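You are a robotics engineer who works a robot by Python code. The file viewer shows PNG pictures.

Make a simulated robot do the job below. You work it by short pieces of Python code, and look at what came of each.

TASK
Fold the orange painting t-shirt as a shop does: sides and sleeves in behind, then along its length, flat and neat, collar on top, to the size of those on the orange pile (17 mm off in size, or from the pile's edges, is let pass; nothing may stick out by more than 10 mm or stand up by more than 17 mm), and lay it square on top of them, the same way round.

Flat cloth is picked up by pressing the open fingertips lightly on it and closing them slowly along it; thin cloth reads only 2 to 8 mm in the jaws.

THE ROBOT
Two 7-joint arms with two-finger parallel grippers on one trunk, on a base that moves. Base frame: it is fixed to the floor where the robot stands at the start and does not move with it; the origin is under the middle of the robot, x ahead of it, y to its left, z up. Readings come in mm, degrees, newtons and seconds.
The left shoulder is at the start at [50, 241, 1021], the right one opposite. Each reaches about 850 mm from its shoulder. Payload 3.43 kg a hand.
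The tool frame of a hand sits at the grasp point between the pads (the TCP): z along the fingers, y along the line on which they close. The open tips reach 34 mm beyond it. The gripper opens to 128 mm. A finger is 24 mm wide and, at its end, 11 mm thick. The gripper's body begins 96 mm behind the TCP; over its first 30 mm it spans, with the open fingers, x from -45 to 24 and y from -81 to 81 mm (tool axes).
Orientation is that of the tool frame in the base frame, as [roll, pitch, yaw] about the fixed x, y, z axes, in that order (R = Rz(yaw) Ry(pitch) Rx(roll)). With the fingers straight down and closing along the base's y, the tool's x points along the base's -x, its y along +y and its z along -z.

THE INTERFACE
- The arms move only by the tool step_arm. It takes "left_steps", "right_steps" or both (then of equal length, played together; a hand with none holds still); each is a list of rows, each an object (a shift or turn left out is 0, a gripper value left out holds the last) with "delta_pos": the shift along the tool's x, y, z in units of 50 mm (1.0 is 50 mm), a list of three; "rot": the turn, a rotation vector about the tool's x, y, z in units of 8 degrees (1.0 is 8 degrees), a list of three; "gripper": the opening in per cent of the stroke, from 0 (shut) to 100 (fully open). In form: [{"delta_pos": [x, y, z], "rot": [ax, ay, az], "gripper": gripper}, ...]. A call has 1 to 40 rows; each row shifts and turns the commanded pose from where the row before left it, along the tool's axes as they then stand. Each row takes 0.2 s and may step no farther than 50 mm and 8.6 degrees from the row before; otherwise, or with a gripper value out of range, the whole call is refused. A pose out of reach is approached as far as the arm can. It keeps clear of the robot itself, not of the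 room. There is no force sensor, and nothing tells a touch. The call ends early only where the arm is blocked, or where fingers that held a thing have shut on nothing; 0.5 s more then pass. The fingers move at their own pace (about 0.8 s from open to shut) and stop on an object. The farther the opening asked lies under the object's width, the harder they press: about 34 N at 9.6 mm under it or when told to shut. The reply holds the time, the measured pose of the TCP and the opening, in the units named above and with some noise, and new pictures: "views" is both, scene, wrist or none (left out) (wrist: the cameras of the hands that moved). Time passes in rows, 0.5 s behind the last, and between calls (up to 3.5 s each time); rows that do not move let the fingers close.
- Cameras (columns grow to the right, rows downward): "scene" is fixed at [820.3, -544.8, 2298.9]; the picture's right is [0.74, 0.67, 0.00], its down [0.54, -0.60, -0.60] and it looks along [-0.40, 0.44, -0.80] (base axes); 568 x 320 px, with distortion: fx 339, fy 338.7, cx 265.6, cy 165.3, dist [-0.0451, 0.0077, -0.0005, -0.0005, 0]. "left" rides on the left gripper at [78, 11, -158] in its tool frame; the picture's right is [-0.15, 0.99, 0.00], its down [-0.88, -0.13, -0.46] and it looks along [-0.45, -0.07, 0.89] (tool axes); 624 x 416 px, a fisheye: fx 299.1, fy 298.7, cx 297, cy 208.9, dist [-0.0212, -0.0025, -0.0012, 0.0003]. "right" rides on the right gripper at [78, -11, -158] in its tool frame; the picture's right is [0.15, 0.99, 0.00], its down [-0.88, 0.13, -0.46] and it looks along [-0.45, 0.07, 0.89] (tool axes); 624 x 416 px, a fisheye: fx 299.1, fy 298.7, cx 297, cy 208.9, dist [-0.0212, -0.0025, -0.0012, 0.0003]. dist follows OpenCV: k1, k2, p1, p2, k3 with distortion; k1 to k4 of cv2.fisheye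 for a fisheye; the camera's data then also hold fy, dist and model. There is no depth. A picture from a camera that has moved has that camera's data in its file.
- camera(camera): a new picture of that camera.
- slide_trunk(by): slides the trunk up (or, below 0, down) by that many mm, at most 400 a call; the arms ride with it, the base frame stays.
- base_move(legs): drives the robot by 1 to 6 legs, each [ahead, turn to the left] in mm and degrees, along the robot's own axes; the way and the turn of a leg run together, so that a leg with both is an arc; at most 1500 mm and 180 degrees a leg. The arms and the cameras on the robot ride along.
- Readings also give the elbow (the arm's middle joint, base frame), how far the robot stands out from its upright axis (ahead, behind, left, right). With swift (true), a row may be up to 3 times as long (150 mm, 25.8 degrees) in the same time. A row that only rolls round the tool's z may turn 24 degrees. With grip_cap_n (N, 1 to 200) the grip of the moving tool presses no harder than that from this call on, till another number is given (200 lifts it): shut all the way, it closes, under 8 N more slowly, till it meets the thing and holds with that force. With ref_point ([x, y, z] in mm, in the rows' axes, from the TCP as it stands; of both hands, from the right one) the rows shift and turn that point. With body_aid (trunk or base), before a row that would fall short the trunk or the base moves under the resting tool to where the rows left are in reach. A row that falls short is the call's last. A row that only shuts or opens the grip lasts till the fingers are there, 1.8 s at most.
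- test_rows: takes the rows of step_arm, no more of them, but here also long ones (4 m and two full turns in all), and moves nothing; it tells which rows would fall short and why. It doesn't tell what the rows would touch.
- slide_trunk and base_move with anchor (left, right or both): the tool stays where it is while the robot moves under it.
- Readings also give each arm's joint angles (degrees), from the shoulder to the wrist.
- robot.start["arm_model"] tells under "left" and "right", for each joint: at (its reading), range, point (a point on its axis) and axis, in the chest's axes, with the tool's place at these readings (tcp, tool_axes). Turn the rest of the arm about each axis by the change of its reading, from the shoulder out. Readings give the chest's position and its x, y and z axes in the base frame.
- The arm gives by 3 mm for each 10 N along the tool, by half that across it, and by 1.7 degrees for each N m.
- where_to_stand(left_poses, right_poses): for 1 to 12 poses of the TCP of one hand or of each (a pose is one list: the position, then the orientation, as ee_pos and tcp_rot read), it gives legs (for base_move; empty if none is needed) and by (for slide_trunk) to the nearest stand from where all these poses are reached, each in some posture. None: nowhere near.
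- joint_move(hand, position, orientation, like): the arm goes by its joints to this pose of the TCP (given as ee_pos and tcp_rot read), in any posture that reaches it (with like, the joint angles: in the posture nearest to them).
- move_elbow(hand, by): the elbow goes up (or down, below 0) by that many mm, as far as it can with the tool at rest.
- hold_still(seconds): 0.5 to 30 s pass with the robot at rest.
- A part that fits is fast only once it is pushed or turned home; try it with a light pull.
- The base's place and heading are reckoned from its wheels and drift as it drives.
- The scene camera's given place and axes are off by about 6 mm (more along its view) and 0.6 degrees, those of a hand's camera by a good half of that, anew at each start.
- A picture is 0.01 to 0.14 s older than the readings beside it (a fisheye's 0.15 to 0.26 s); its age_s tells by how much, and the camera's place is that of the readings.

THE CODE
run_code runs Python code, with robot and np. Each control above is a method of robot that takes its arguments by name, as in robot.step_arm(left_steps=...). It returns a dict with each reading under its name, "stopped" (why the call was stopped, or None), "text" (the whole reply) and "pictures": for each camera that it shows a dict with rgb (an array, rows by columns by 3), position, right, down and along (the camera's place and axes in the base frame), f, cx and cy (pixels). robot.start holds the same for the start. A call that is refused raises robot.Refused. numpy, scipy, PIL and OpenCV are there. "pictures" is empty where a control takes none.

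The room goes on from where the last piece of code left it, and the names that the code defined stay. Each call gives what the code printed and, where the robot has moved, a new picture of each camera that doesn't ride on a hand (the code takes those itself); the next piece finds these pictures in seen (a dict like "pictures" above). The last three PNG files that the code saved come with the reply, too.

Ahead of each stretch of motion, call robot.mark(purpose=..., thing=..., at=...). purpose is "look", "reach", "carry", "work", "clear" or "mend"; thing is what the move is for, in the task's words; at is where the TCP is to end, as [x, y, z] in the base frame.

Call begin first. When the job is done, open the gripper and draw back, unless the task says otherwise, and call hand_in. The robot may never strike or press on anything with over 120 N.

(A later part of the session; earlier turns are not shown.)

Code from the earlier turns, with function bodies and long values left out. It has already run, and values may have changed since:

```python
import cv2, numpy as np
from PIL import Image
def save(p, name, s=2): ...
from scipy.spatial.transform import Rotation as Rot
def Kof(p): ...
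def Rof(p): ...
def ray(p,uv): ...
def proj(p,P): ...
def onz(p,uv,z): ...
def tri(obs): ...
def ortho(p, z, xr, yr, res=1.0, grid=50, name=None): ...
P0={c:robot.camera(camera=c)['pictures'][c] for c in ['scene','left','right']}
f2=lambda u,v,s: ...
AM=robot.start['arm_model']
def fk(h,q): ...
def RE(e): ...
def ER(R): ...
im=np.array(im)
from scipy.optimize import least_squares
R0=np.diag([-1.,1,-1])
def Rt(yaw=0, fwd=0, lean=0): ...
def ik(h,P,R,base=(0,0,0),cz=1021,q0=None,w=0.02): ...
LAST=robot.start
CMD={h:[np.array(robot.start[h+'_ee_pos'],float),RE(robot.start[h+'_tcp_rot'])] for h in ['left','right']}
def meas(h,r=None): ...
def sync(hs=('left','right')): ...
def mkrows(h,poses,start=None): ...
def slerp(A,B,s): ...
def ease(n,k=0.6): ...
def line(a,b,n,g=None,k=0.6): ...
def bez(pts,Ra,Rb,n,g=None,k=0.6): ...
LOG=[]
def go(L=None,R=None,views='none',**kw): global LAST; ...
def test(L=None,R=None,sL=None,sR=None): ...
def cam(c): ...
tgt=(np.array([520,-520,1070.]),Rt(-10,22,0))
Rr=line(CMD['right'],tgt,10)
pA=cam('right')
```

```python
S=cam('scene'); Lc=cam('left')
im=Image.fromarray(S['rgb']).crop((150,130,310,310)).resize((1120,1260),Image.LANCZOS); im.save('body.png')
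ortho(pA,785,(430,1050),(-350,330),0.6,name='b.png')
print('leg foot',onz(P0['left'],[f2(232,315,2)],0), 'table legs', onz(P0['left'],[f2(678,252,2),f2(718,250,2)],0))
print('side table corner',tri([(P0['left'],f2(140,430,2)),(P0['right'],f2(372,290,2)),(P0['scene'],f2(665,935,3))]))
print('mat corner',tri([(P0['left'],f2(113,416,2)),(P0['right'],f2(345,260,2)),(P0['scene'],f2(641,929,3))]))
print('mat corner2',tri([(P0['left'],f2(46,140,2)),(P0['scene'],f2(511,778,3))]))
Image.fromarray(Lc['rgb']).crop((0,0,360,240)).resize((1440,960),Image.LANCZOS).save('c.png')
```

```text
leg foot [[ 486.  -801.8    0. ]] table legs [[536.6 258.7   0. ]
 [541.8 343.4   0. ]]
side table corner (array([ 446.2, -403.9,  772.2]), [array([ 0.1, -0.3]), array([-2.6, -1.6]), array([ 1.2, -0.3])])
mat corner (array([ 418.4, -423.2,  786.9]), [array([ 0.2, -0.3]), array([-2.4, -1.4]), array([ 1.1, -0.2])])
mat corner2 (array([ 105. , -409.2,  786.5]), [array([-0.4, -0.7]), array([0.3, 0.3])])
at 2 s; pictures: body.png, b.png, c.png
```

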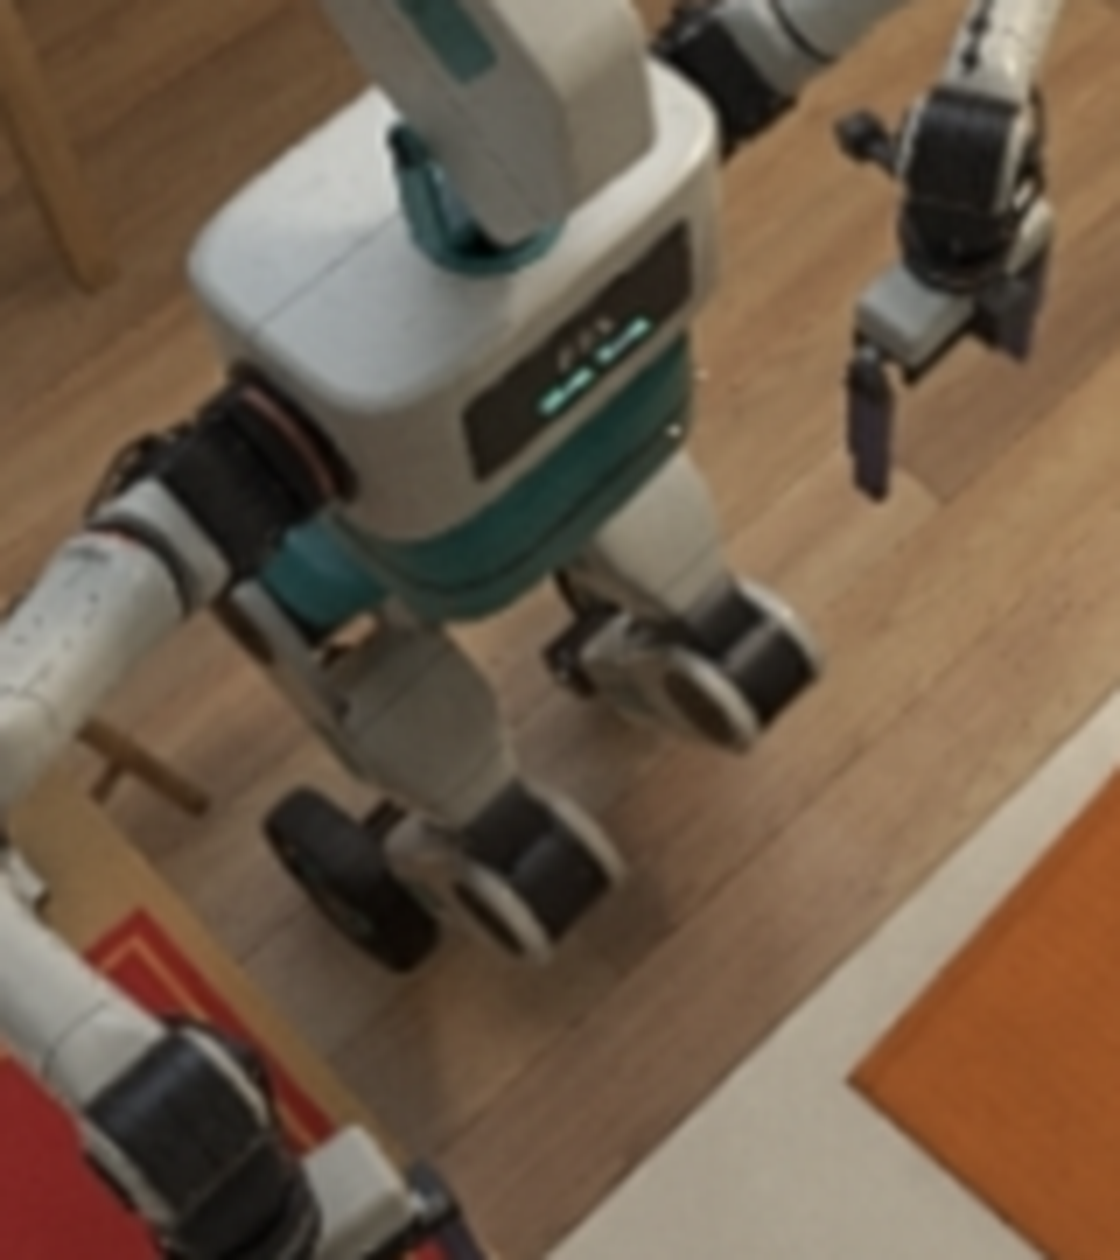

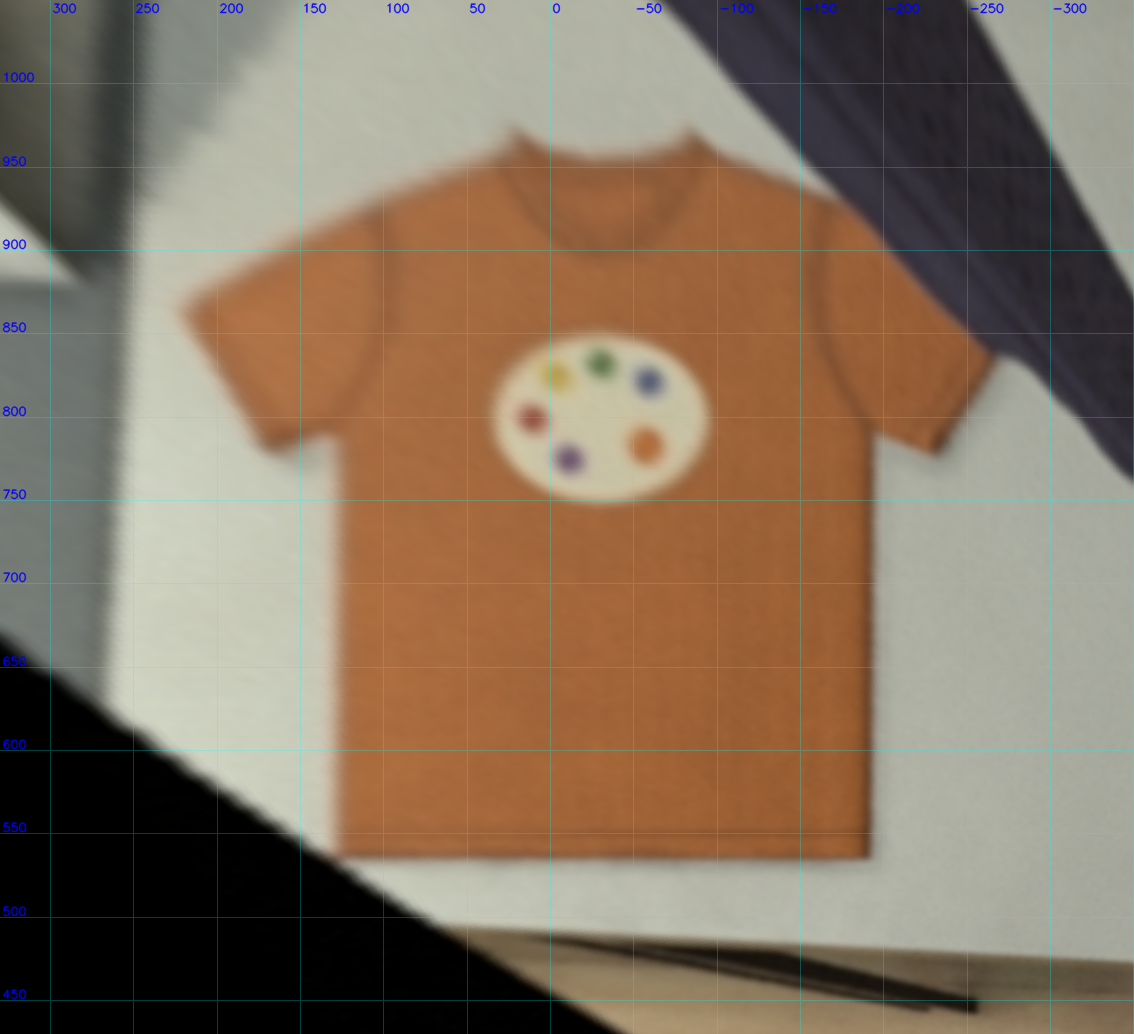

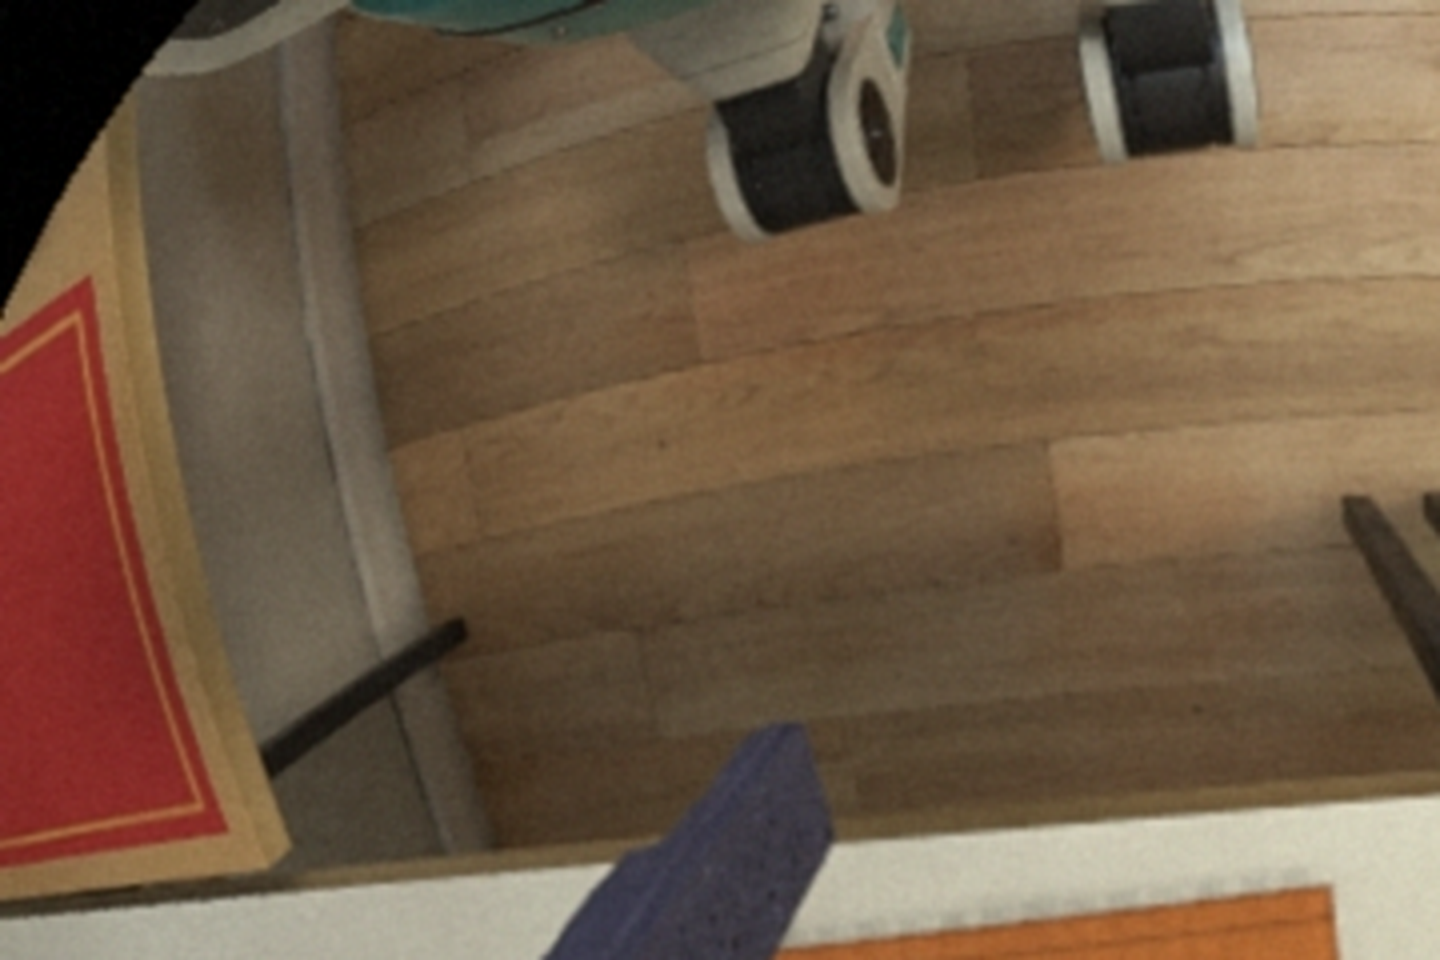

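```python
g=lambda u,v:((u+.5)/7-.5+150,(v+.5)/7-.5+130)
for nm,uv in [('hip outer',g(215,605)),('hip teal',g(262,575)),('thigh mid outer',g(345,770)),('thigh front',g(490,690)),('wheel outer',g(340,900)),('chest bottom R',g(460,618)),('chest bottom L',g(688,440)),('chest top R',g(370,410)),('chest top L',g(715,130))]:
    print(nm,[onz(S,[uv],z)[0] for z in ([600,700,750,800] if 'hip' in nm or 'thigh' in nm else [100] if 'wheel' in nm else [750,800,850,900] if 'bottom' in nm else [1050,1100,1150])])
def track(h,poses,base,cz,q0,n=6,show=True):
    q=np.array(q0,float); out=[]
    prev=None
    for P,R in poses:
        if prev is not None:
            for s in np.arange(1,n)/n:
                q,e,pts=ik(h,np.array(prev[0])*(1-s)+np.array(P)*s,slerp(prev[1],R,s),base,cz,q)
        q,e,pts=ik(h,P,R,base,cz,q); prev=(P,R); out.append((q,e,pts))
        if show: print(h,np.array(P),q,'e',round(e,1),'elb',pts[3],'wr',pts[5])
    return out
qR=LAST['right_joint angles']; qL=LAST['left_joint angles']
base=(280,-130,8); cz=1100
print('right')
_=track('right',[((780,-520,1100),Rt(0,22)),((925,-108,820),Rt(0,10)),((900,-100,1020),Rt(-10,20)),((830,-330,1170),Rt(-80,0,-30)),((570,-330,830),Rt(-80,0,-30)),((750,-310,820),Rt(-80)),((600,-310,980),Rt(-80,0,20)),((750,-310,820),Rt(-80,0,30))],base,cz,qR)
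print('left')
_=track('left',[((620,30,1140),Rt(8,0)),((548,-108,820),Rt(0,0)),((560,-60,1020),Rt(-10,0)),((760,40,1170),Rt(-80,0,-30)),((520,40,830),Rt(-80,0,-30)),((690,70,820),Rt(-80)),((540,40,980),Rt(-80,0,20)),((690,70,820),Rt(-80,0,30))],base,cz,qL)
```

```text
hip outer [array([-141.7, -193.8,  600. ]), array([ -85.1, -214.4,  700. ]), array([ -56.8, -224.8,  750. ]), array([ -28.5, -235.1,  800. ])]
hip teal [array([-134.6, -150.4,  600. ]), array([ -78.4, -173.6,  700. ]), array([ -50.3, -185.2,  750. ]), array([ -22.2, -196.8,  800. ])]
thigh mid outer [array([  43.7, -218.5,  600. ]), array([  89.4, -237.7,  700. ]), array([ 112.3, -247.3,  750. ]), array([ 135.1, -256.9,  800. ])]
thigh front [array([ 77.4, -96.8, 600. ]), array([ 121.1, -123.2,  700. ]), array([ 142.9, -136.4,  750. ]), array([ 164.8, -149.6,  800. ])]
wheel outer [array([ -86.9, -215.7,  100. ])]
chest bottom R [array([  84.7, -111.2,  750. ]), array([ 108.4, -125.2,  800. ]), array([ 132.2, -139.2,  850. ]), array([ 155.9, -153.2,  900. ])]
chest bottom L [array([102.6, 110.9, 750. ]), array([125.7,  89.8, 800. ]), array([148.9,  68.6, 850. ]), array([172.1,  47.4, 900. ])]
chest top R [array([  78.6, -133.2, 1050. ]), array([ 108.3, -149.7, 1100. ]), array([ 138. , -166.2, 1150. ])]
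chest top L [array([  83.4,  175.7, 1050. ]), array([ 112.9,  146.9, 1100. ]), array([ 142.4,  118. , 1150. ])]
right
right [ 780 -520 1100] [ 150.5   75.5 -119.3   99.4  -82.5   97.9 -150.9] e 0.0 elb [ 458.7 -647.1 1177.3] wr [ 691.7 -520.  1318.8]
right [ 925 -108  820] [  94.8    1.2 -116.2   43.5  -74.9   69.3 -131.3] e 0.0 elb [ 668.3 -307.3 1117.2] wr [ 884.1 -108.  1052.4]
right [ 900 -100 1020] [ 118.     3.8 -113.5   58.1  -73.8   80.5 -112.3] e 0.0 elb [ 638.6 -325.4 1238.6] wr [ 820.5  -86.  1241.8]
right [ 830 -330 1170] [ 147.1   47.9 -116.7   94.   -71.8   82.6  -51. ] e 0.0 elb [ 519.7 -560.2 1280.6] wr [ 713.8 -350.4 1374.4]
right [ 570 -330  830] [ 120.1   58.6 -144.   141.  -123.1   57.1   -3.2] e 116.1 elb [ 554.2 -595.9 1172. ] wr [ 590.5 -337.4 1022.6]
right [ 750 -310  820] [ 116.5   44.1 -133.2  107.6  -77.6   62.3  -38.8] e 0.0 elb [ 604.  -535.1 1191.7] wr [ 750.  -309.9 1056. ]
right [ 600 -310  980] [ 136.6   49.4 -124.6  120.2  -46.6   90.6  -34.2] e 0.0 elb [ 548.3 -562.6 1247.9] wr [ 679.5 -295.9 1201.8]
right [ 750 -310  820] [ 103.2   29.2 -129.    73.1  -51.8   89.5  -61.2] e 0.0 elb [ 653.3 -459.9 1151.2] wr [ 866.2 -289.4 1024.4]
left
left [ 620   30 1140] [ 144.4   28.5 -106.4   97.   137.7  -96.8   64.3] e 0.0 elb [ 444.7  268.9 1325.7] wr [ 620.   30. 1376.]
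left [ 548 -108  820] [ 121.8   -3.4 -121.7  120.   107.2  -47.7   99.4] e 0.0 elb [ 566.1  117.9 1253.5] wr [ 548. -108. 1056.]
left [ 560  -60 1020] [ 135.3   19.3 -101.5  116.9  131.   -77.1   70.3] e 0.0 elb [ 495.3  228.5 1309.9] wr [ 560.  -60. 1256.]
left [ 760   40 1170] [135.1  26.2 -97.3  91.8 103.1 -90.  -23.6] e 0.0 elb [ 481.8  262.1 1301.4] wr [ 643.7   19.6 1374.4]
left [520  40 830] [ 129.9  -11.7 -132.   141.    69.3  -56.3   64.7] e 69.2 elb [ 543.6   72.3 1282.6] wr [ 457.4  -44.8 1019.4]
left [690  70 820] [ 119.    24.  -135.6  106.   111.1  -53.8  -23.8] e 0.0 elb [ 537.3  264.2 1227.3] wr [ 689.9   70.1 1056. ]
left [540  40 980] [ 136.2   33.5 -121.9  118.9  142.   -79.   -23.8] e 0.0 elb [ 465.4  298.1 1285.9] wr [ 619.4   54.1 1201.8]
left [690  70 820] [ 103.1   17.6 -128.7   72.2  136.2  -84.6  -50.1] e 0.0 elb [ 577.4  234.8 1155.7] wr [ 806.1   90.6 1024.4]
at 2 s; pictures: none, as the robot has not moved
```

```python
def dots(p,z,xr,yr,res=0.5):
    im=ortho(p,z,xr,yr,res,grid=0).astype(float)
    hsv=cv2.cvtColor(im.astype(np.uint8),cv2.COLOR_RGB2HSV).astype(float)
    br=(im[...,1]/(im[...,0]+1)>0.80)&(hsv[...,1]<95)&(im[...,2]/(im[...,0]+1)<0.93)
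    n,lab,st,ce=cv2.connectedComponentsWithStats(br.astype(np.uint8))
    c=lab[im.shape[0]//2,im.shape[1]//2] or 1+np.argmax(st[1:,4])
    m=(lab==c).astype(np.uint8)
    cs,_=cv2.findContours(m,cv2.RETR_EXTERNAL,cv2.CHAIN_APPROX_NONE); cc=max(cs,key=len)
    hull=cv2.convexHull(cc); full=np.zeros_like(m); cv2.fillPoly(full,[hull],1)
    el=cv2.fitEllipse(hull)
    bg=np.median(im[m>0],axis=0)
    d=np.linalg.norm(im-bg,axis=2)*cv2.erode(full,np.ones((15,15),np.uint8))
    n,lab,st,ce=cv2.connectedComponentsWithStats((d>45).astype(np.uint8))
    out=[]
    for i in range(1,n):
        if st[i,4]*res*res>60:
            w=d*(lab==i); r,cc_=np.indices(d.shape)
            out.append((xr[1]-(w*r).sum()/w.sum()*res,yr[1]-(w*cc_).sum()/w.sum()*res,*im[lab==i].mean(0)))
    return np.array(out),(xr[1]-el[0][1]*res,yr[1]-el[0][0]*res,el[1][0]*res,el[1][1]*res,el[2])
for p,z,xr,yr in [(S,782,(720,860),(-100,60)),(pA,782,(730,870),(-110,50)),(pA,825,(700,860),(-595,-470))]:
    d,e=dots(p,z,xr,yr); print(d,np.array(e)); print('rms radius',np.sqrt(((d[:,:2]-d[:,:2].mean(0))**2).sum(1).mean()))
Image.fromarray(pA['rgb']).crop((190,125,360,255)).resize((1360,1040),Image.BICUBIC).save('c.png')
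Image.fromarray(P0['left']['rgb']).crop((30,280,110,360)).resize((800,800),Image.BICUBIC).save('d.png')
```

```text
[[824.2 -15.  118.7 122.1  81.1]
 [816.8  13.  177.4 145.7  73.9]
 [813.4 -44.6 112.6 106.2 105.2]
 [790.1  26.9 154.6  96.2  71.8]
 [773.9 -43.3 169.8 111.5  66.6]
 [765.3   4.1 126.7  99.4 100.2]] [790.4 -15.4  96.4 124.   89.3]
rms radius 35.12451558766693
[[835.  -27.2 137.2 147.2 109.7]
 [827.9   0.4 188.8 166.9 100.5]
 [824.3 -55.9 131.6 133.  136.4]
 [801.8  14.3 169.8 125.  102.6]
 [785.5 -54.2 182.6 132.8  90.1]
 [777.3  -7.7 143.7 126.  130.9]] [802.  -26.7 100.1 128.   90.4]
rms radius 34.442235179840985
[[ 821.9 -518.   148.3   95.8   79.1]
 [ 812.  -546.9  162.9  143.2   71.3]
 [ 792.2 -498.1  119.3  101.   115.8]
 [ 785.2 -560.1  105.2  121.6   85.5]
 [ 754.  -555.8  103.5  107.4  118.6]
 [ 748.1 -516.   157.   111.4   71.2]] [ 782.7 -526.8  101.7  130.4  166.7]
rms radius 35.70915449822899
at 2 s; pictures: c.png, d.png
```

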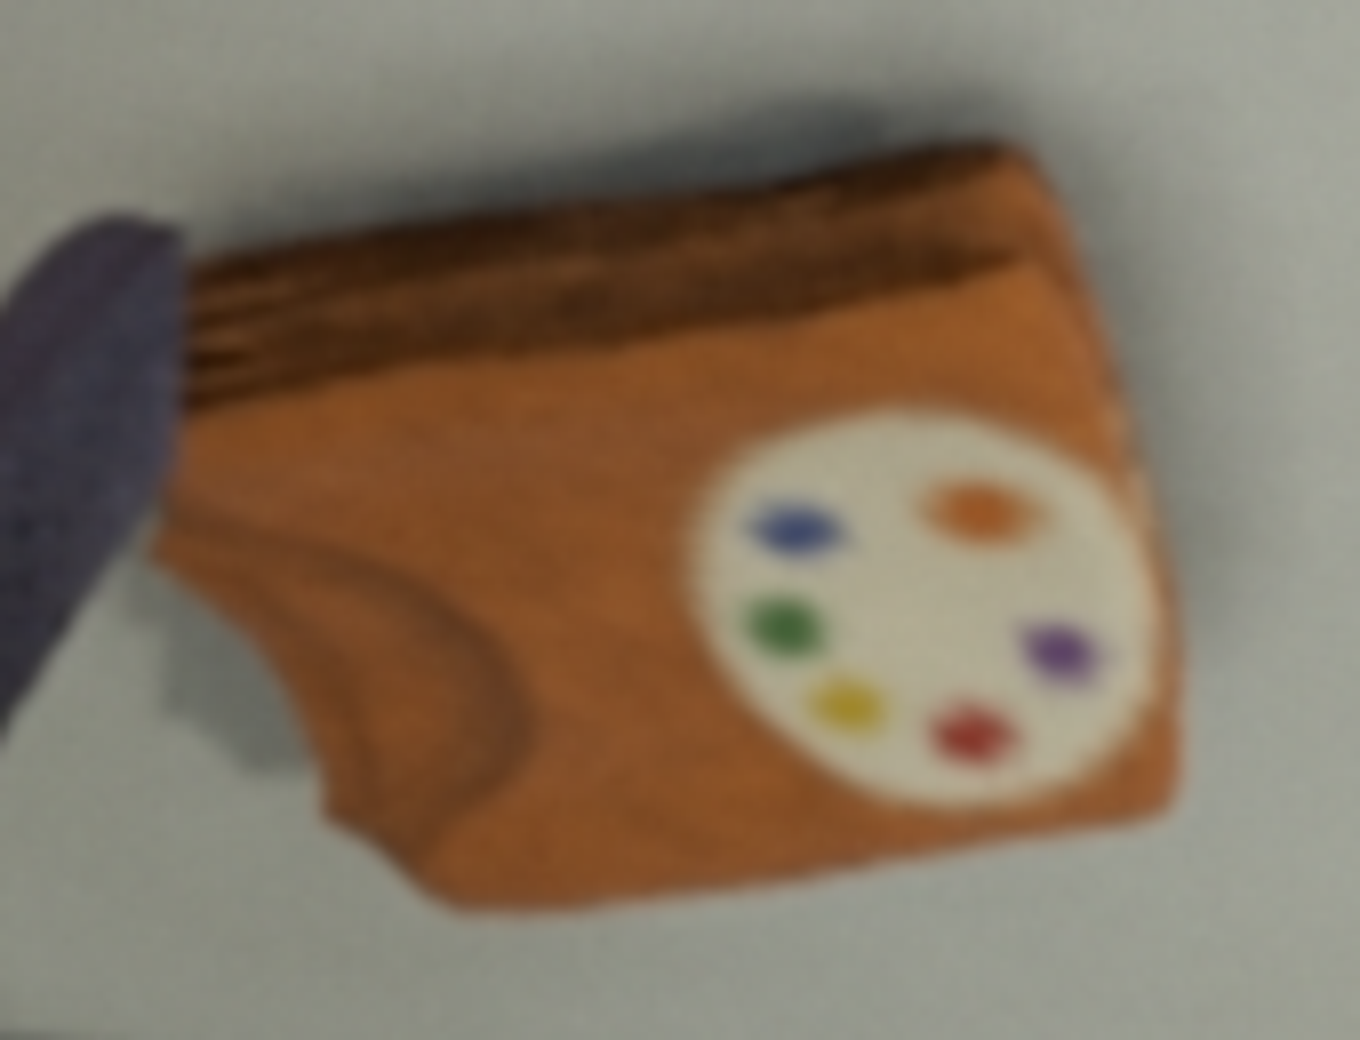

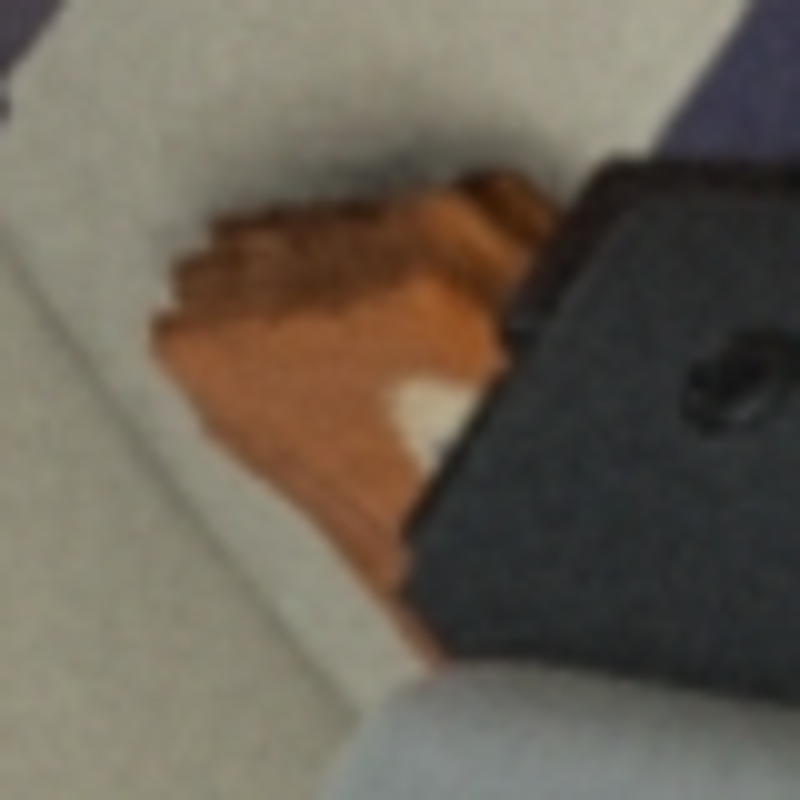

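```python
robot.mark(purpose='reach',thing='orange t-shirt, right fold line',at=[925,-108,1000])
LAST=robot.slide_trunk(by=90); sync(); print(LAST['text'])
tR=(np.array([590,-50,1040.]),Rt(-4,14,0)); tL=(np.array([285,-5,1040.]),Rt(-4,0,0))
Rr=bez([CMD['right'][0],[600,-280,1110],tR[0]],CMD['right'][1],tR[1],14,g=60)
Lr=line(CMD['left'],tL,14,g=60)
test(L=Lr,R=Rr)
```

```text
t: 4.1
left_ee_pos: [355.7, 112.0, 1152.4]
left_tcp_rot: [-179.9, -0.1, 180.0]
left_finger_gap: 127.8
left_joint angles: [144.8, 28.8, -106.4, 97.4, 138.2, -97.0, 64.5]
left_elbow: [216.0, 374.0, 1337.0]
right_ee_pos: [519.8, -520.2, 1159.3]
right_tcp_rot: [-179.9, 21.8, 170.0]
right_finger_gap: 127.8
right_joint angles: [143.9, 58.4, -122.5, 64.7, -77.3, 93.4, -168.8]
right_elbow: [163.0, -496.0, 1247.0]
trunk travel left (down, up): [-282.0, 119.0]
robot x, y, heading: [0.1, -0.3, 0.1]
stands out: [560.0, 280.0, 440.0, 600.0]
chest position: [0.2, -0.1, 1110.8]
chest axes: [[1.0, 0.0, -0.0002], [0.0, 1.0, 0.0001], [0.0002, -0.0001, 1.0]]
every row is in reach
at 4 s; pictures: scene
```

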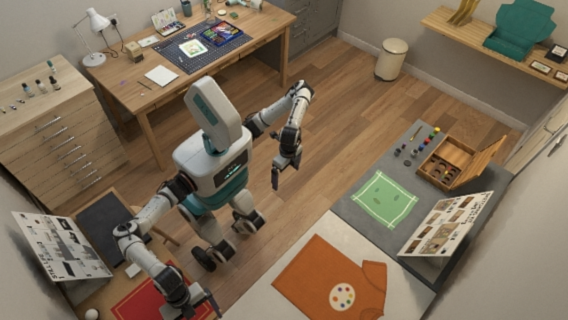

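```python
pB=cam('right'); pBl=cam('left'); SB=cam('scene')
Rr=bez([CMD['right'][0],[600,-280,1110],tR[0]],CMD['right'][1],tR[1],15,g=60)
Lr=line(CMD['left'],tL,15,g=60)
r=go(L=Lr,R=Rr)
pC=cam('right'); pCl=cam('left'); save(pC,'a.png'); save(pCl,'b.png')
def drive(st,legs):
    x,y,h=st
    for L,a in legs:
        c=L*np.sinc(a/360); x+=c*np.cos(np.radians(h+a/2)); y+=c*np.sin(np.radians(h+a/2)); h+=a
    return np.array([x,y,h])
print(drive((0,0,0),[[160,-42],[157,46]]), r['stands out'])
```

```text
left at [ 284.3   -4.7 1040.7] err [-0.7  0.3  0.7] ang 0.2 gap 60.5 q [140.2, 11.8, -104.2, 111.1, 136.9, -74.2, 82.0] elb [250.0, 285.0, 1345.0]
right at [ 590.3  -50.1 1040.5] err [ 0.3 -0.1  0.5] ang 0.4 gap 60.2 q [121.1, 6.5, -114.5, 61.9, -65.0, 79.9, -126.6] elb [320.0, -258.0, 1265.0]
t 7.6 stopped None chest [-0.1, 0.0, 1111.8]
[ 290.5 -105.8    4. ] [610.0, 280.0, 340.0, 330.0]
at 8 s; pictures: scene, a.png, b.png
```

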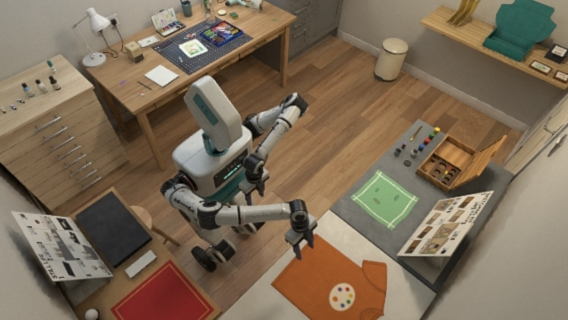

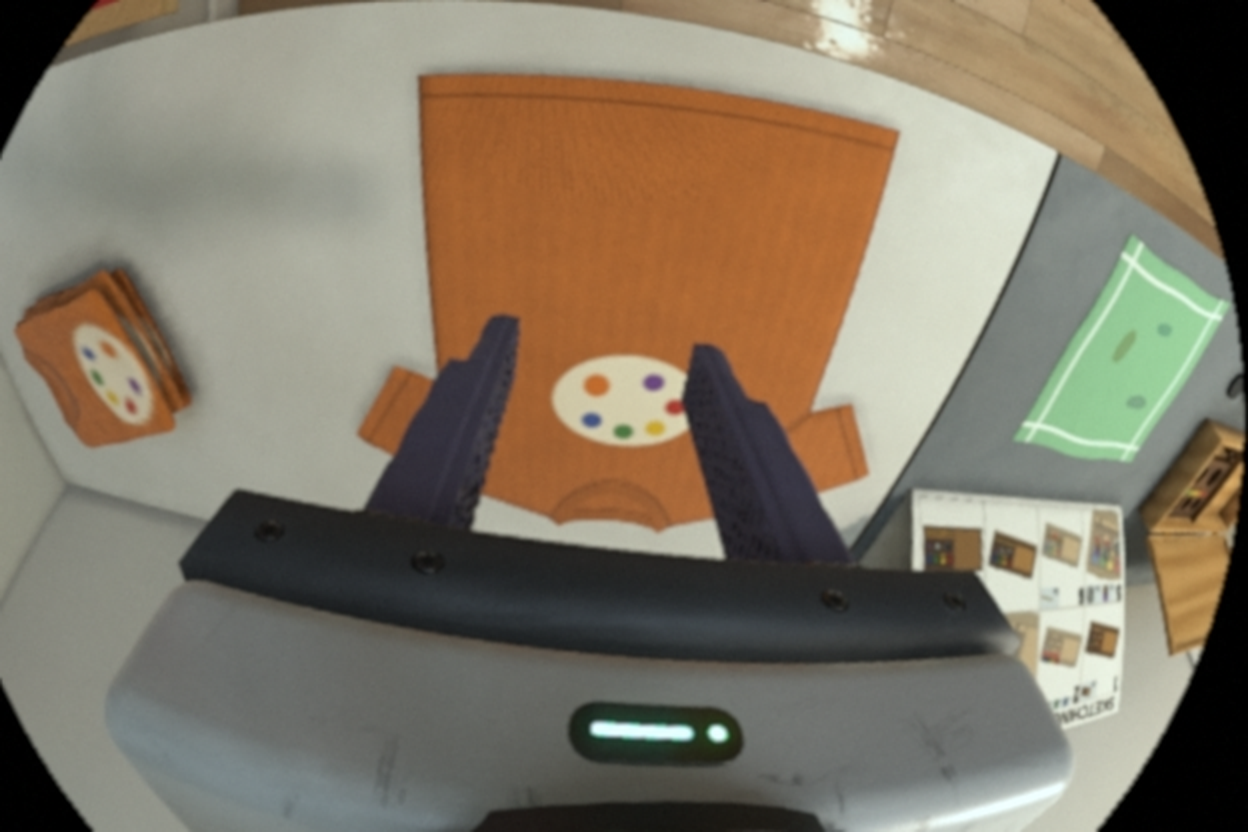

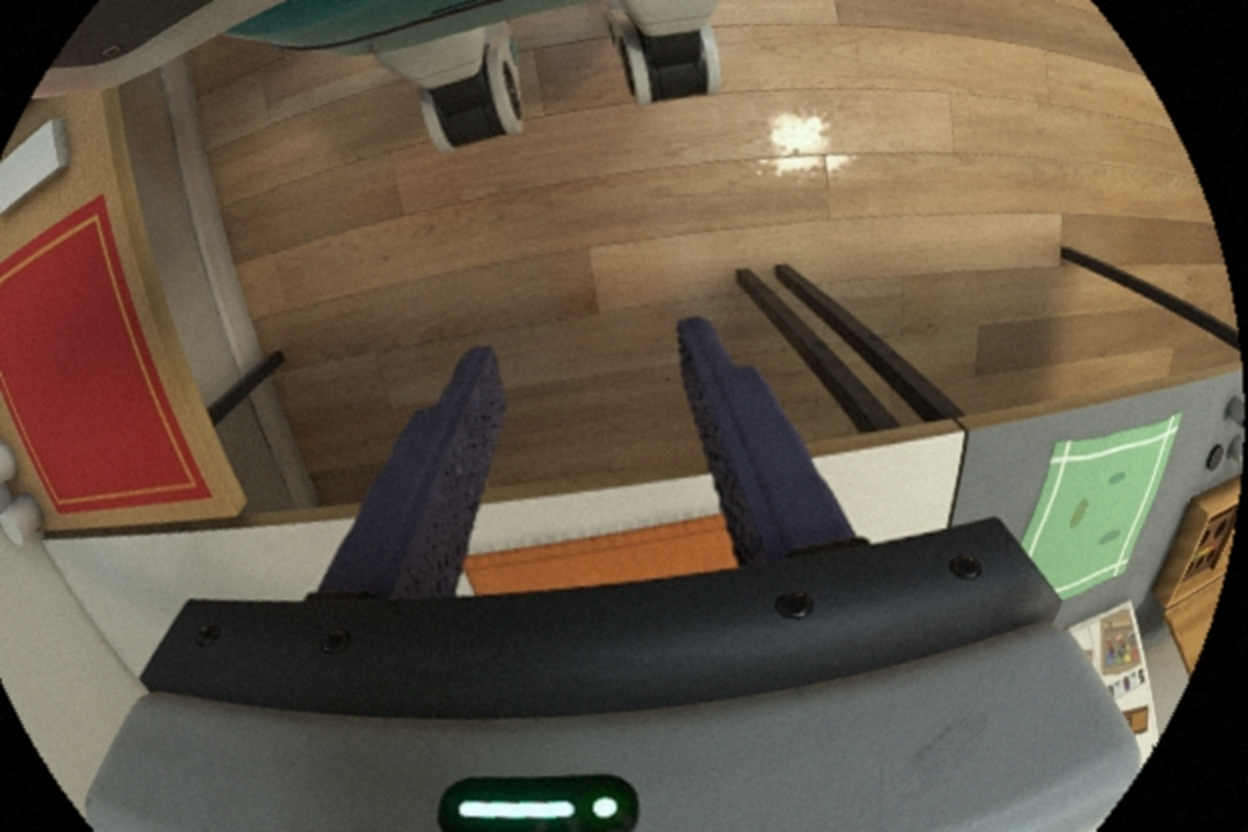

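```python
def dotpix(p,z,c,rad=75):
    d,e=dots(p,z,(c[0]-rad,c[0]+rad),(c[1]-rad,c[1]+rad))
    out={}
    for row in d:
        r_,g_,b_=row[2:5]; h=cv2.cvtColor(np.uint8([[[r_,g_,b_]]]),cv2.COLOR_RGB2HSV)[0,0]
        out[len(out)]=(row[0],row[1],h)
    return d,e
ref_s={'g':(828,-20),'y':(821,8),'b':(817,-49),'r':(795,22),'o':(778,-48),'p':(770,-1)}
def dotfit(p,z,ref,off=(0,0),skip=(),rad=13):
    out={}
    for k,(x,y) in ref.items():
        if k in skip: continue
        c=np.array([x+off[0],y+off[1]],float)
        for it in range(4):
            res=0.5; im=ortho(p,z,(c[0]-rad-3,c[0]+rad+3),(c[1]-rad-3,c[1]+rad+3),res,grid=0).astype(float)
            rr,cc=np.indices(im.shape[:2]); X=c[0]+rad+3-rr*res; Y=c[1]+rad+3-cc*res
            m=np.hypot(X-c[0],Y-c[1])<rad
            bg=im[m][np.argsort(im[m].sum(1))[-60:]].mean(0)
            d=np.linalg.norm(im-bg,axis=2)*m; w=np.clip(d-0.45*d.max(),0,None)
            c=np.array([(w*X).sum(),(w*Y).sum()])/w.sum()
        out[k]=(proj(p,[c[0],c[1],z])[0],c)
    return out
ref_p={'r':(817,-518),'y':(807,-546),'p':(787,-498),'g':(780,-559),'b':(749,-555),'o':(743,-516)}
for nm,p in [('pB',pB),('pC',pC)]:
    a=ortho(p,830,(640,940),(-740,-420),0.5); b=ortho(p,782,(690,990),(-200,160),0.5)
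    Image.fromarray(np.hstack([a,b])).save(nm+'.png')
```

```text
at 8 s; pictures: pB.png, pC.png
```

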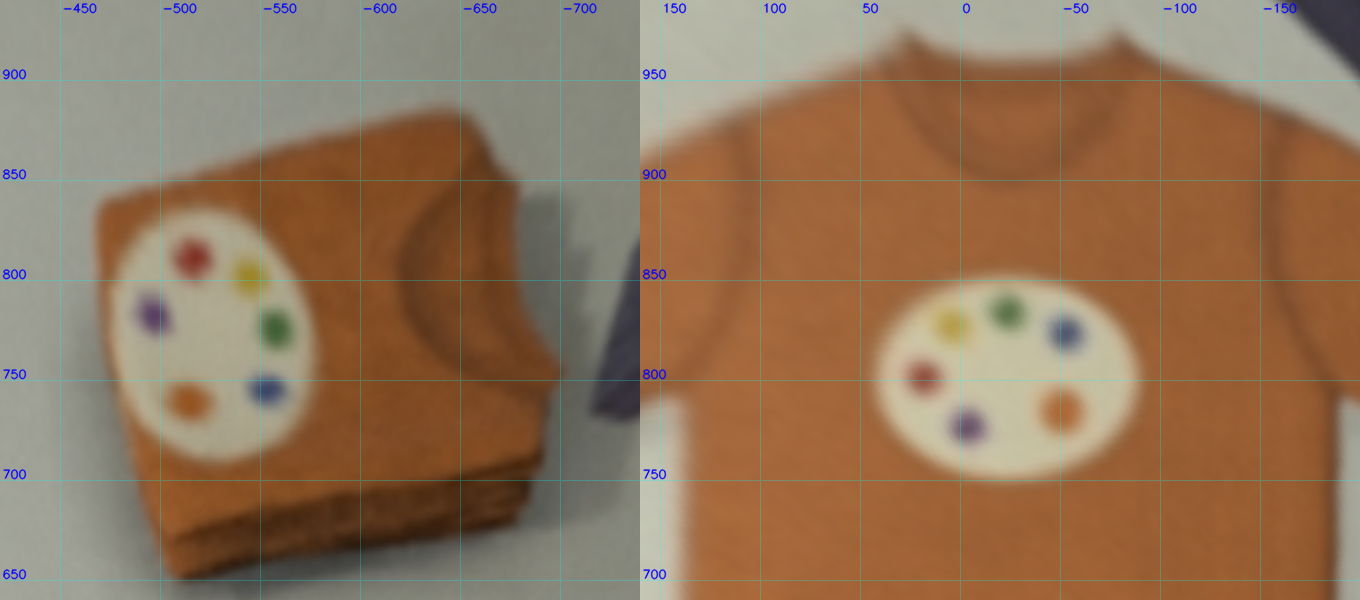

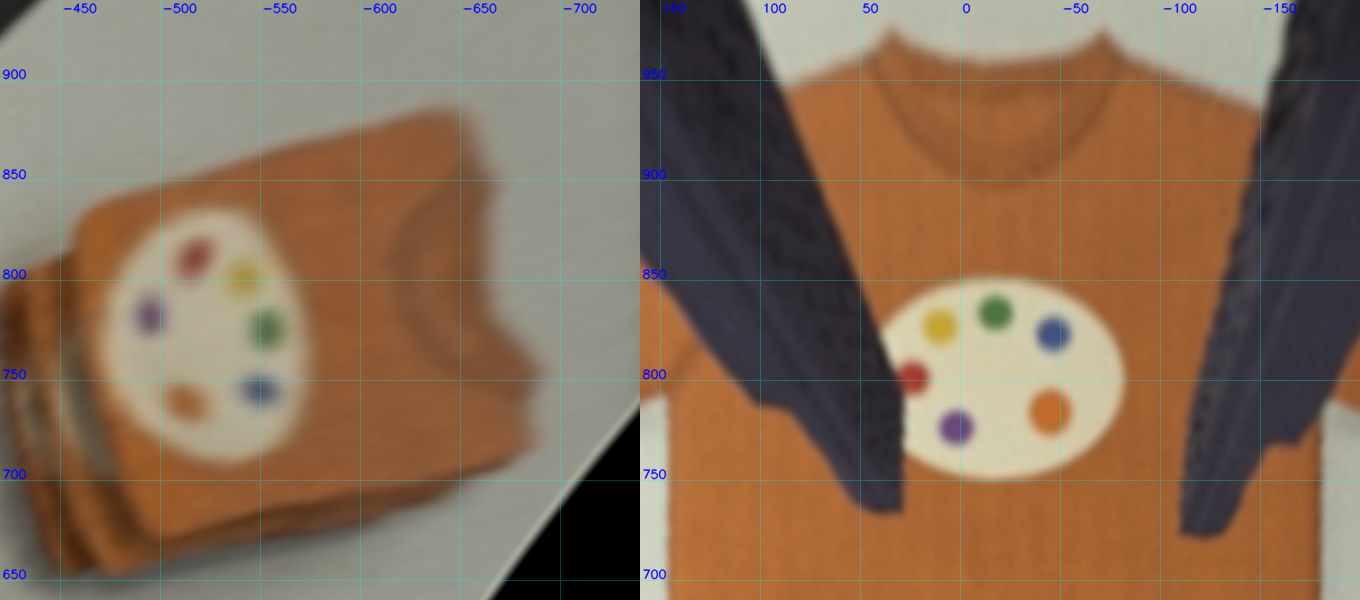

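```python
OBS=[]  # (cam, picture, point name, uv)
def addd(c,p,pre,d):
    for k,(uv,xy) in d.items(): OBS.append((c,p,pre+k,np.array(uv)))
addd('scene',S,'s',dotfit(S,782,ref_s,(-4,5)))
addd('right',pA,'s',dotfit(pA,782,ref_s,(7,-7)))
addd('right',pB,'s',dotfit(pB,782,ref_s,(6,-4)))
addd('right',pC,'s',dotfit(pC,782,ref_s,(6,2),skip='r'))
addd('right',pA,'P',dotfit(pA,830,ref_p))
addd('right',pB,'P',dotfit(pB,830,ref_p,(-5,2)))
addd('right',pC,'P',dotfit(pC,830,ref_p,(-5,4)))
man=[('scene',S,'hemR',813,852,3),('right',P0['right'],'hemR',611,414,2),('right',pA,'hemR',1024,170,2),('right',pC,'hemR',418,75,2),
('scene',S,'hemL',947,700,3),('left',P0['left'],'hemL',666,442,2),('right',P0['right'],'hemL',928,458,2),('right',pC,'hemL',899,131,2),
('scene',S,'gA',1138,510,3),('left',P0['left'],'gA',1120,402,2),('right',P0['right'],'gA',1157,510,2),('left',pCl,'gA',1182,413,2),
('scene',S,'gB',1051,592,3),('left',P0['left'],'gB',956,414,2),('right',P0['right'],'gB',1082,491,2),('left',pCl,'gB',1056,443,2),('right',pC,'gB',1132,236,2),
('scene',S,'mA',641,929,3),('left',P0['left'],'mA',113,416,2),('right',P0['right'],'mA',345,260,2),('left',pCl,'mA',210,497,2),
('scene',S,'mB',511,778,3),('left',P0['left'],'mB',46,140,2),('left',pCl,'mB',104,195,2),
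('right',P0['right'],'mC',90,235,2),('left',pCl,'mC',52,513,2),
('scene',S,'tc',988,630,3),('right',P0['right'],'tc',1032,449,2),('left',pCl,'tc',964,431,2),('right',pC,'tc',1058,154,2),
('scene',S,'slLa',1088,780,3),('right',pC,'slLa',852,404,2),('right',pA,'slLa',1147,393,2),
('scene',S,'slLb',1160,789,3),('right',pC,'slLb',868,475,2),('right',pA,'slLb',1141,435,2),
('right',pC,'slRa',395,366,2),('right',pA,'slRa',909,378,2)]
for c,p,n,u,v,s in man: OBS.append((c,p,n,np.array(f2(u,v,s))))
CAL={c:np.zeros(6) for c in ['scene','left','right']}
def cor(p,x):
    q=dict(p); R=Rof(p); R2=R@Rot.from_rotvec(np.radians(x[:3])).as_matrix()
    q['right'],q['down'],q['along']=R2.T; q['position']=p['position']+R@x[3:6]; return q
def BA(OBS,flat,zprior=None,verbose=True):
    names=sorted({o[2] for o in OBS}); X0=[tri([(o[1],o[3]) for o in OBS if o[2]==n])[0] for n in names]
    cs=['scene','left','right']
    def f(v):
        cal={c:v[6*i:6*i+6] for i,c in enumerate(cs)}; zt=v[18]; X=v[19:].reshape(-1,3); out=[]
        for c,p,n,uv in OBS:
            sig=0.3 if (len(n)==2 and n[0] in 'sP') else 0.6
            out+=list((proj(cor(p,cal[c]),X[names.index(n)])[0]-uv)/sig)
        out+=list(cal['scene']/[.6,.6,.6,6,6,10])+list(cal['left']/[.35,.35,.35,3,3,3])+list(cal['right']/[.35,.35,.35,3,3,3])
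        out+=[(X[i,2]-zt)/0.7 for i,n in enumerate(names) if flat(n)]
        if zprior: out.append((zt-zprior)/0.5)
        return np.array(out)
    s=least_squares(f,np.r_[np.zeros(18),782,np.ravel(X0)],loss='soft_l1')
    cov=np.linalg.inv(s.jac.T@s.jac); sd=np.sqrt(np.diag(cov))
    if verbose:
        for i,c in enumerate(cs): print(c,np.round(s.x[6*i:6*i+6],2).tolist(),np.round(sd[6*i:6*i+6],2).tolist())
        print('z',s.x[18],sd[18],'rms',np.sqrt(np.mean(s.fun**2)))
        for n,X in zip(names,s.x[19:].reshape(-1,3)): print(n,X,end='; ')
    return {c:s.x[6*i:6*i+6] for i,c in enumerate(cs)},s.x[18],dict(zip(names,s.x[19:].reshape(-1,3)))
flat=lambda n:n[0] in 'sh'
CAL,ZT,PT=BA(OBS,flat)
ortho(cor(pC,CAL['right']),ZT,(480,1020),(-320,290),0.5,name='a.png')
a=ortho(cor(pB,CAL['right']),PT['Pg'][2],(640,940),(-740,-420),0.4,name='b.png')
```

```text
scene [-0.32, 0.26, 0.06, 0.54, 1.52, -18.59] [0.23, 0.21, 0.24, 5.52, 5.67, 5.51]
left [-0.02, 0.08, -0.09, 0.64, 0.77, 9.3] [0.3, 0.2, 0.14, 2.45, 2.89, 3.93]
right [-1.27, -0.6, -0.29, 1.03, -8.28, -8.11] [0.19, 0.15, 0.06, 2.49, 3.67, 3.2]
z 776.0258807869182 3.6701324929261308 rms 0.847591917943437
Pb [ 742.7 -558.5  838.7]; Pg [ 773.6 -562.8  838.9]; Po [ 735.9 -519.5  839.1]; Pp [ 779.3 -502.2  839.7]; Pr [ 806.5 -521.8  842.5]; Py [ 798.7 -549.9  840.5]; gA [574.5 699.2 768.4]; gB [550.4 431.3 774.6]; hemL [535.4 147.  775.9]; hemR [ 536.4 -186.8  775.9]; mA [ 427.1 -433.7  771.2]; mB [ 109.5 -416.7  771. ]; mC [ 407.1 -756.5  776.3]; sb [833.1 -50.5 776.4]; sg [844.1 -20.8 776.2]; slLa [787.7 186.2 775.9]; slLb [879.5 243.7 776. ]; slRa [ 787.6 -228.   776.4]; so [792.7 -49.1 776. ]; sp [784.5  -0.8 775.7]; sr [809.5  21.2 775.9]; sy [837.1   7.7 775.9]; tc [509.5 302.4 769.5];
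at 8 s; pictures: a.png, b.png
```

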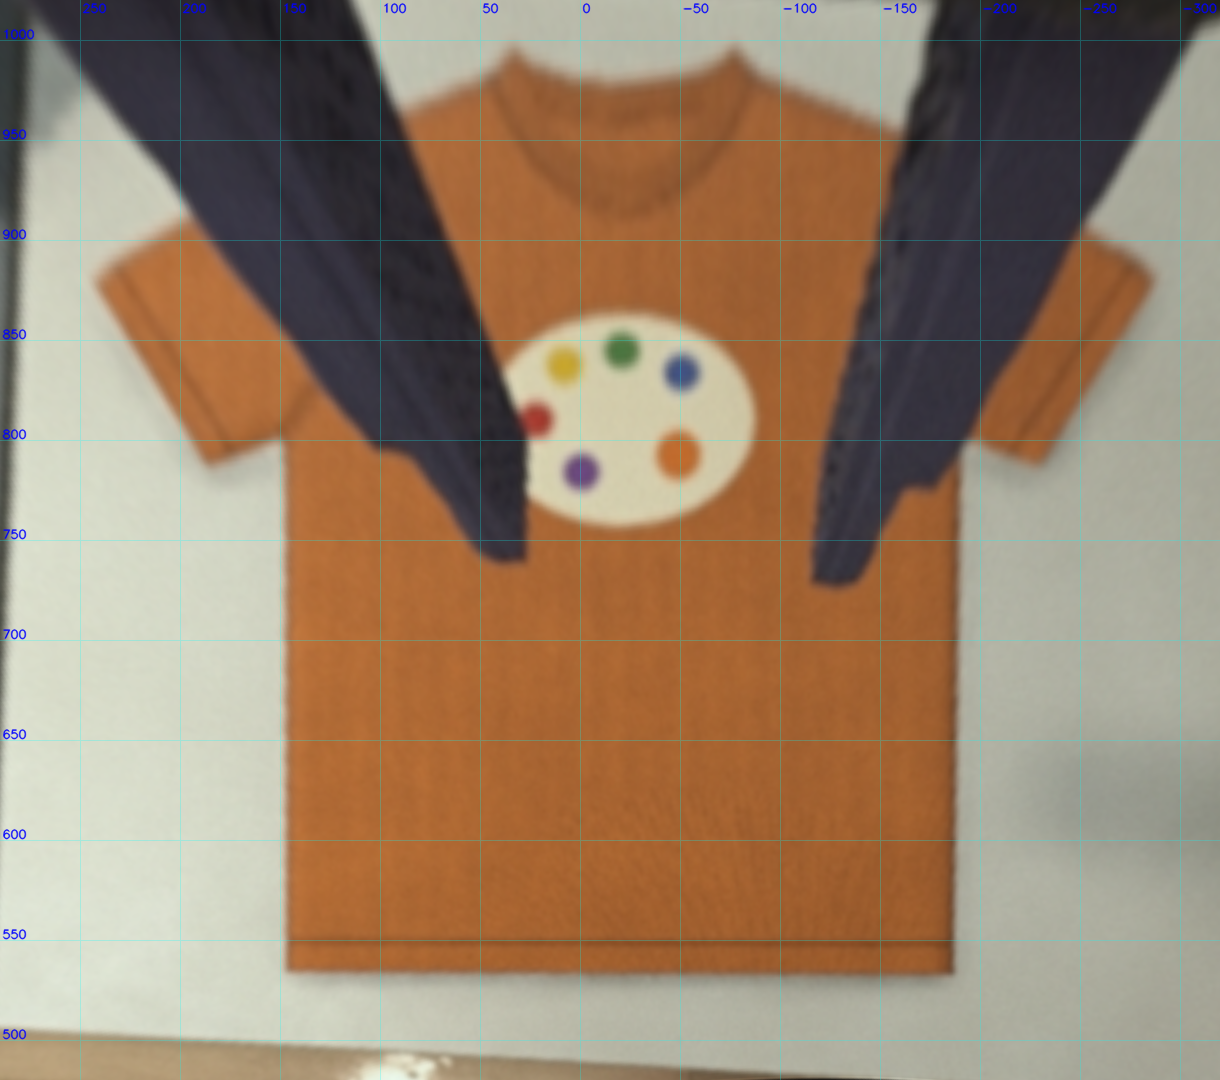

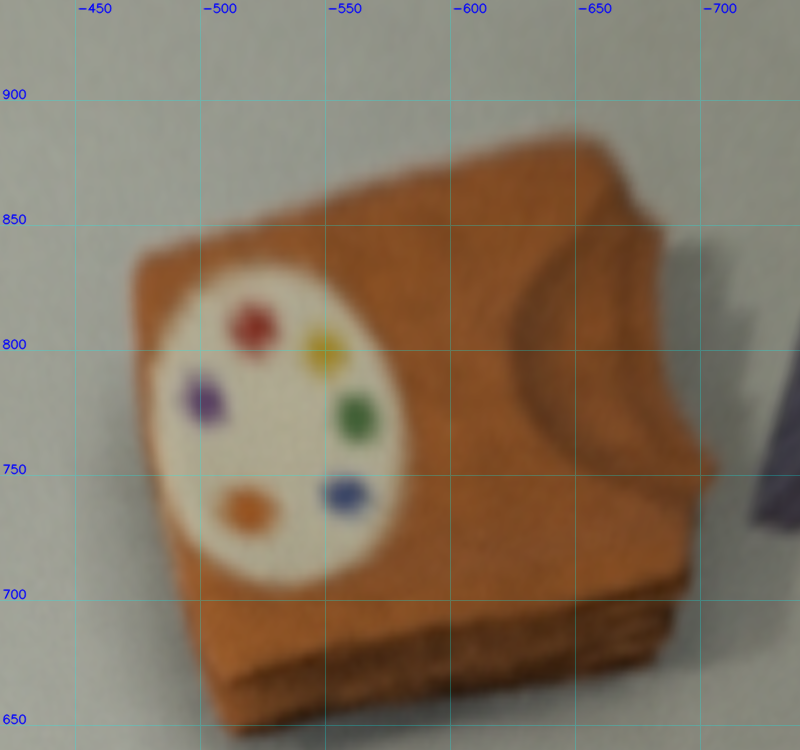

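```python
pC2=cam('right'); pCl2=cam('left')
print(pC['position'],pC2['position'],pC['age_s'],pC2['age_s'])
a=dotfit(pC,782,ref_s,(6,2),skip='r'); b=dotfit(pC2,782,ref_s,(6,2),skip='r')
for k in a: print(k,np.round(a[k][0]-b[k][0],2).tolist())
for c,p,n,uv in OBS:
    e=proj(cor(p,CAL[c]),PT[n])[0]-uv
    if np.abs(e).max()>0.6: print(c,n,p['position'],e)
for nm,p in [('a',pC2),('b',pCl2)]:
    im=np.array(Image.fromarray(p['rgb']).crop((180,130,440,300)).resize((1300,850),Image.BICUBIC))
    h='right' if nm=='a' else 'left'; P,R=meas(h); gp=LAST[h+'_finger_gap']/2
    for sy in (-1,1):
        for x in (-12,12):
            for y in (gp,gp+11):
                for z in (34,0):
                    uv=(proj(p,P+R@[x,sy*y,z])[0]-[180,130]+.5)*5
                    cv2.circle(im,(int(uv[0]),int(uv[1])),3,(255,255,0) if z==34 else (0,255,0),-1)
    Image.fromarray(im).save(nm+'.png')
```

```text
[ 476.2  -53.2 1174.6] [ 476.2  -53.2 1174.6] 0.185 0.185
g [0.0, 0.01]
y [-0.01, -0.01]
b [-0.01, -0.0]
o [-0.01, -0.01]
p [0.0, -0.01]
right Pb [ 389.8 -509.  1188.4] [ 0.1 -0.6]
right hemR [ 476.2  -53.2 1174.6] [-0.2  2.3]
scene hemL [ 820.3 -544.8 2298.9] [-0.4 -0.7]
right gA [ 304.1 -231.4 1238.3] [0.6 0.3]
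right gB [ 304.1 -231.4 1238.3] [-0.9 -0.9]
right slLa [ 476.2  -53.2 1174.6] [-0.6  0.1]
right slLa [ 389.8 -509.  1188.4] [ 1.5 -0.1]
right slLb [ 389.8 -509.  1188.4] [-0.4  0.9]
right slRa [ 476.2  -53.2 1174.6] [ 0.7 -0. ]
right slRa [ 389.8 -509.  1188.4] [-1.3 -0.4]
at 8 s; pictures: a.png, b.png
```

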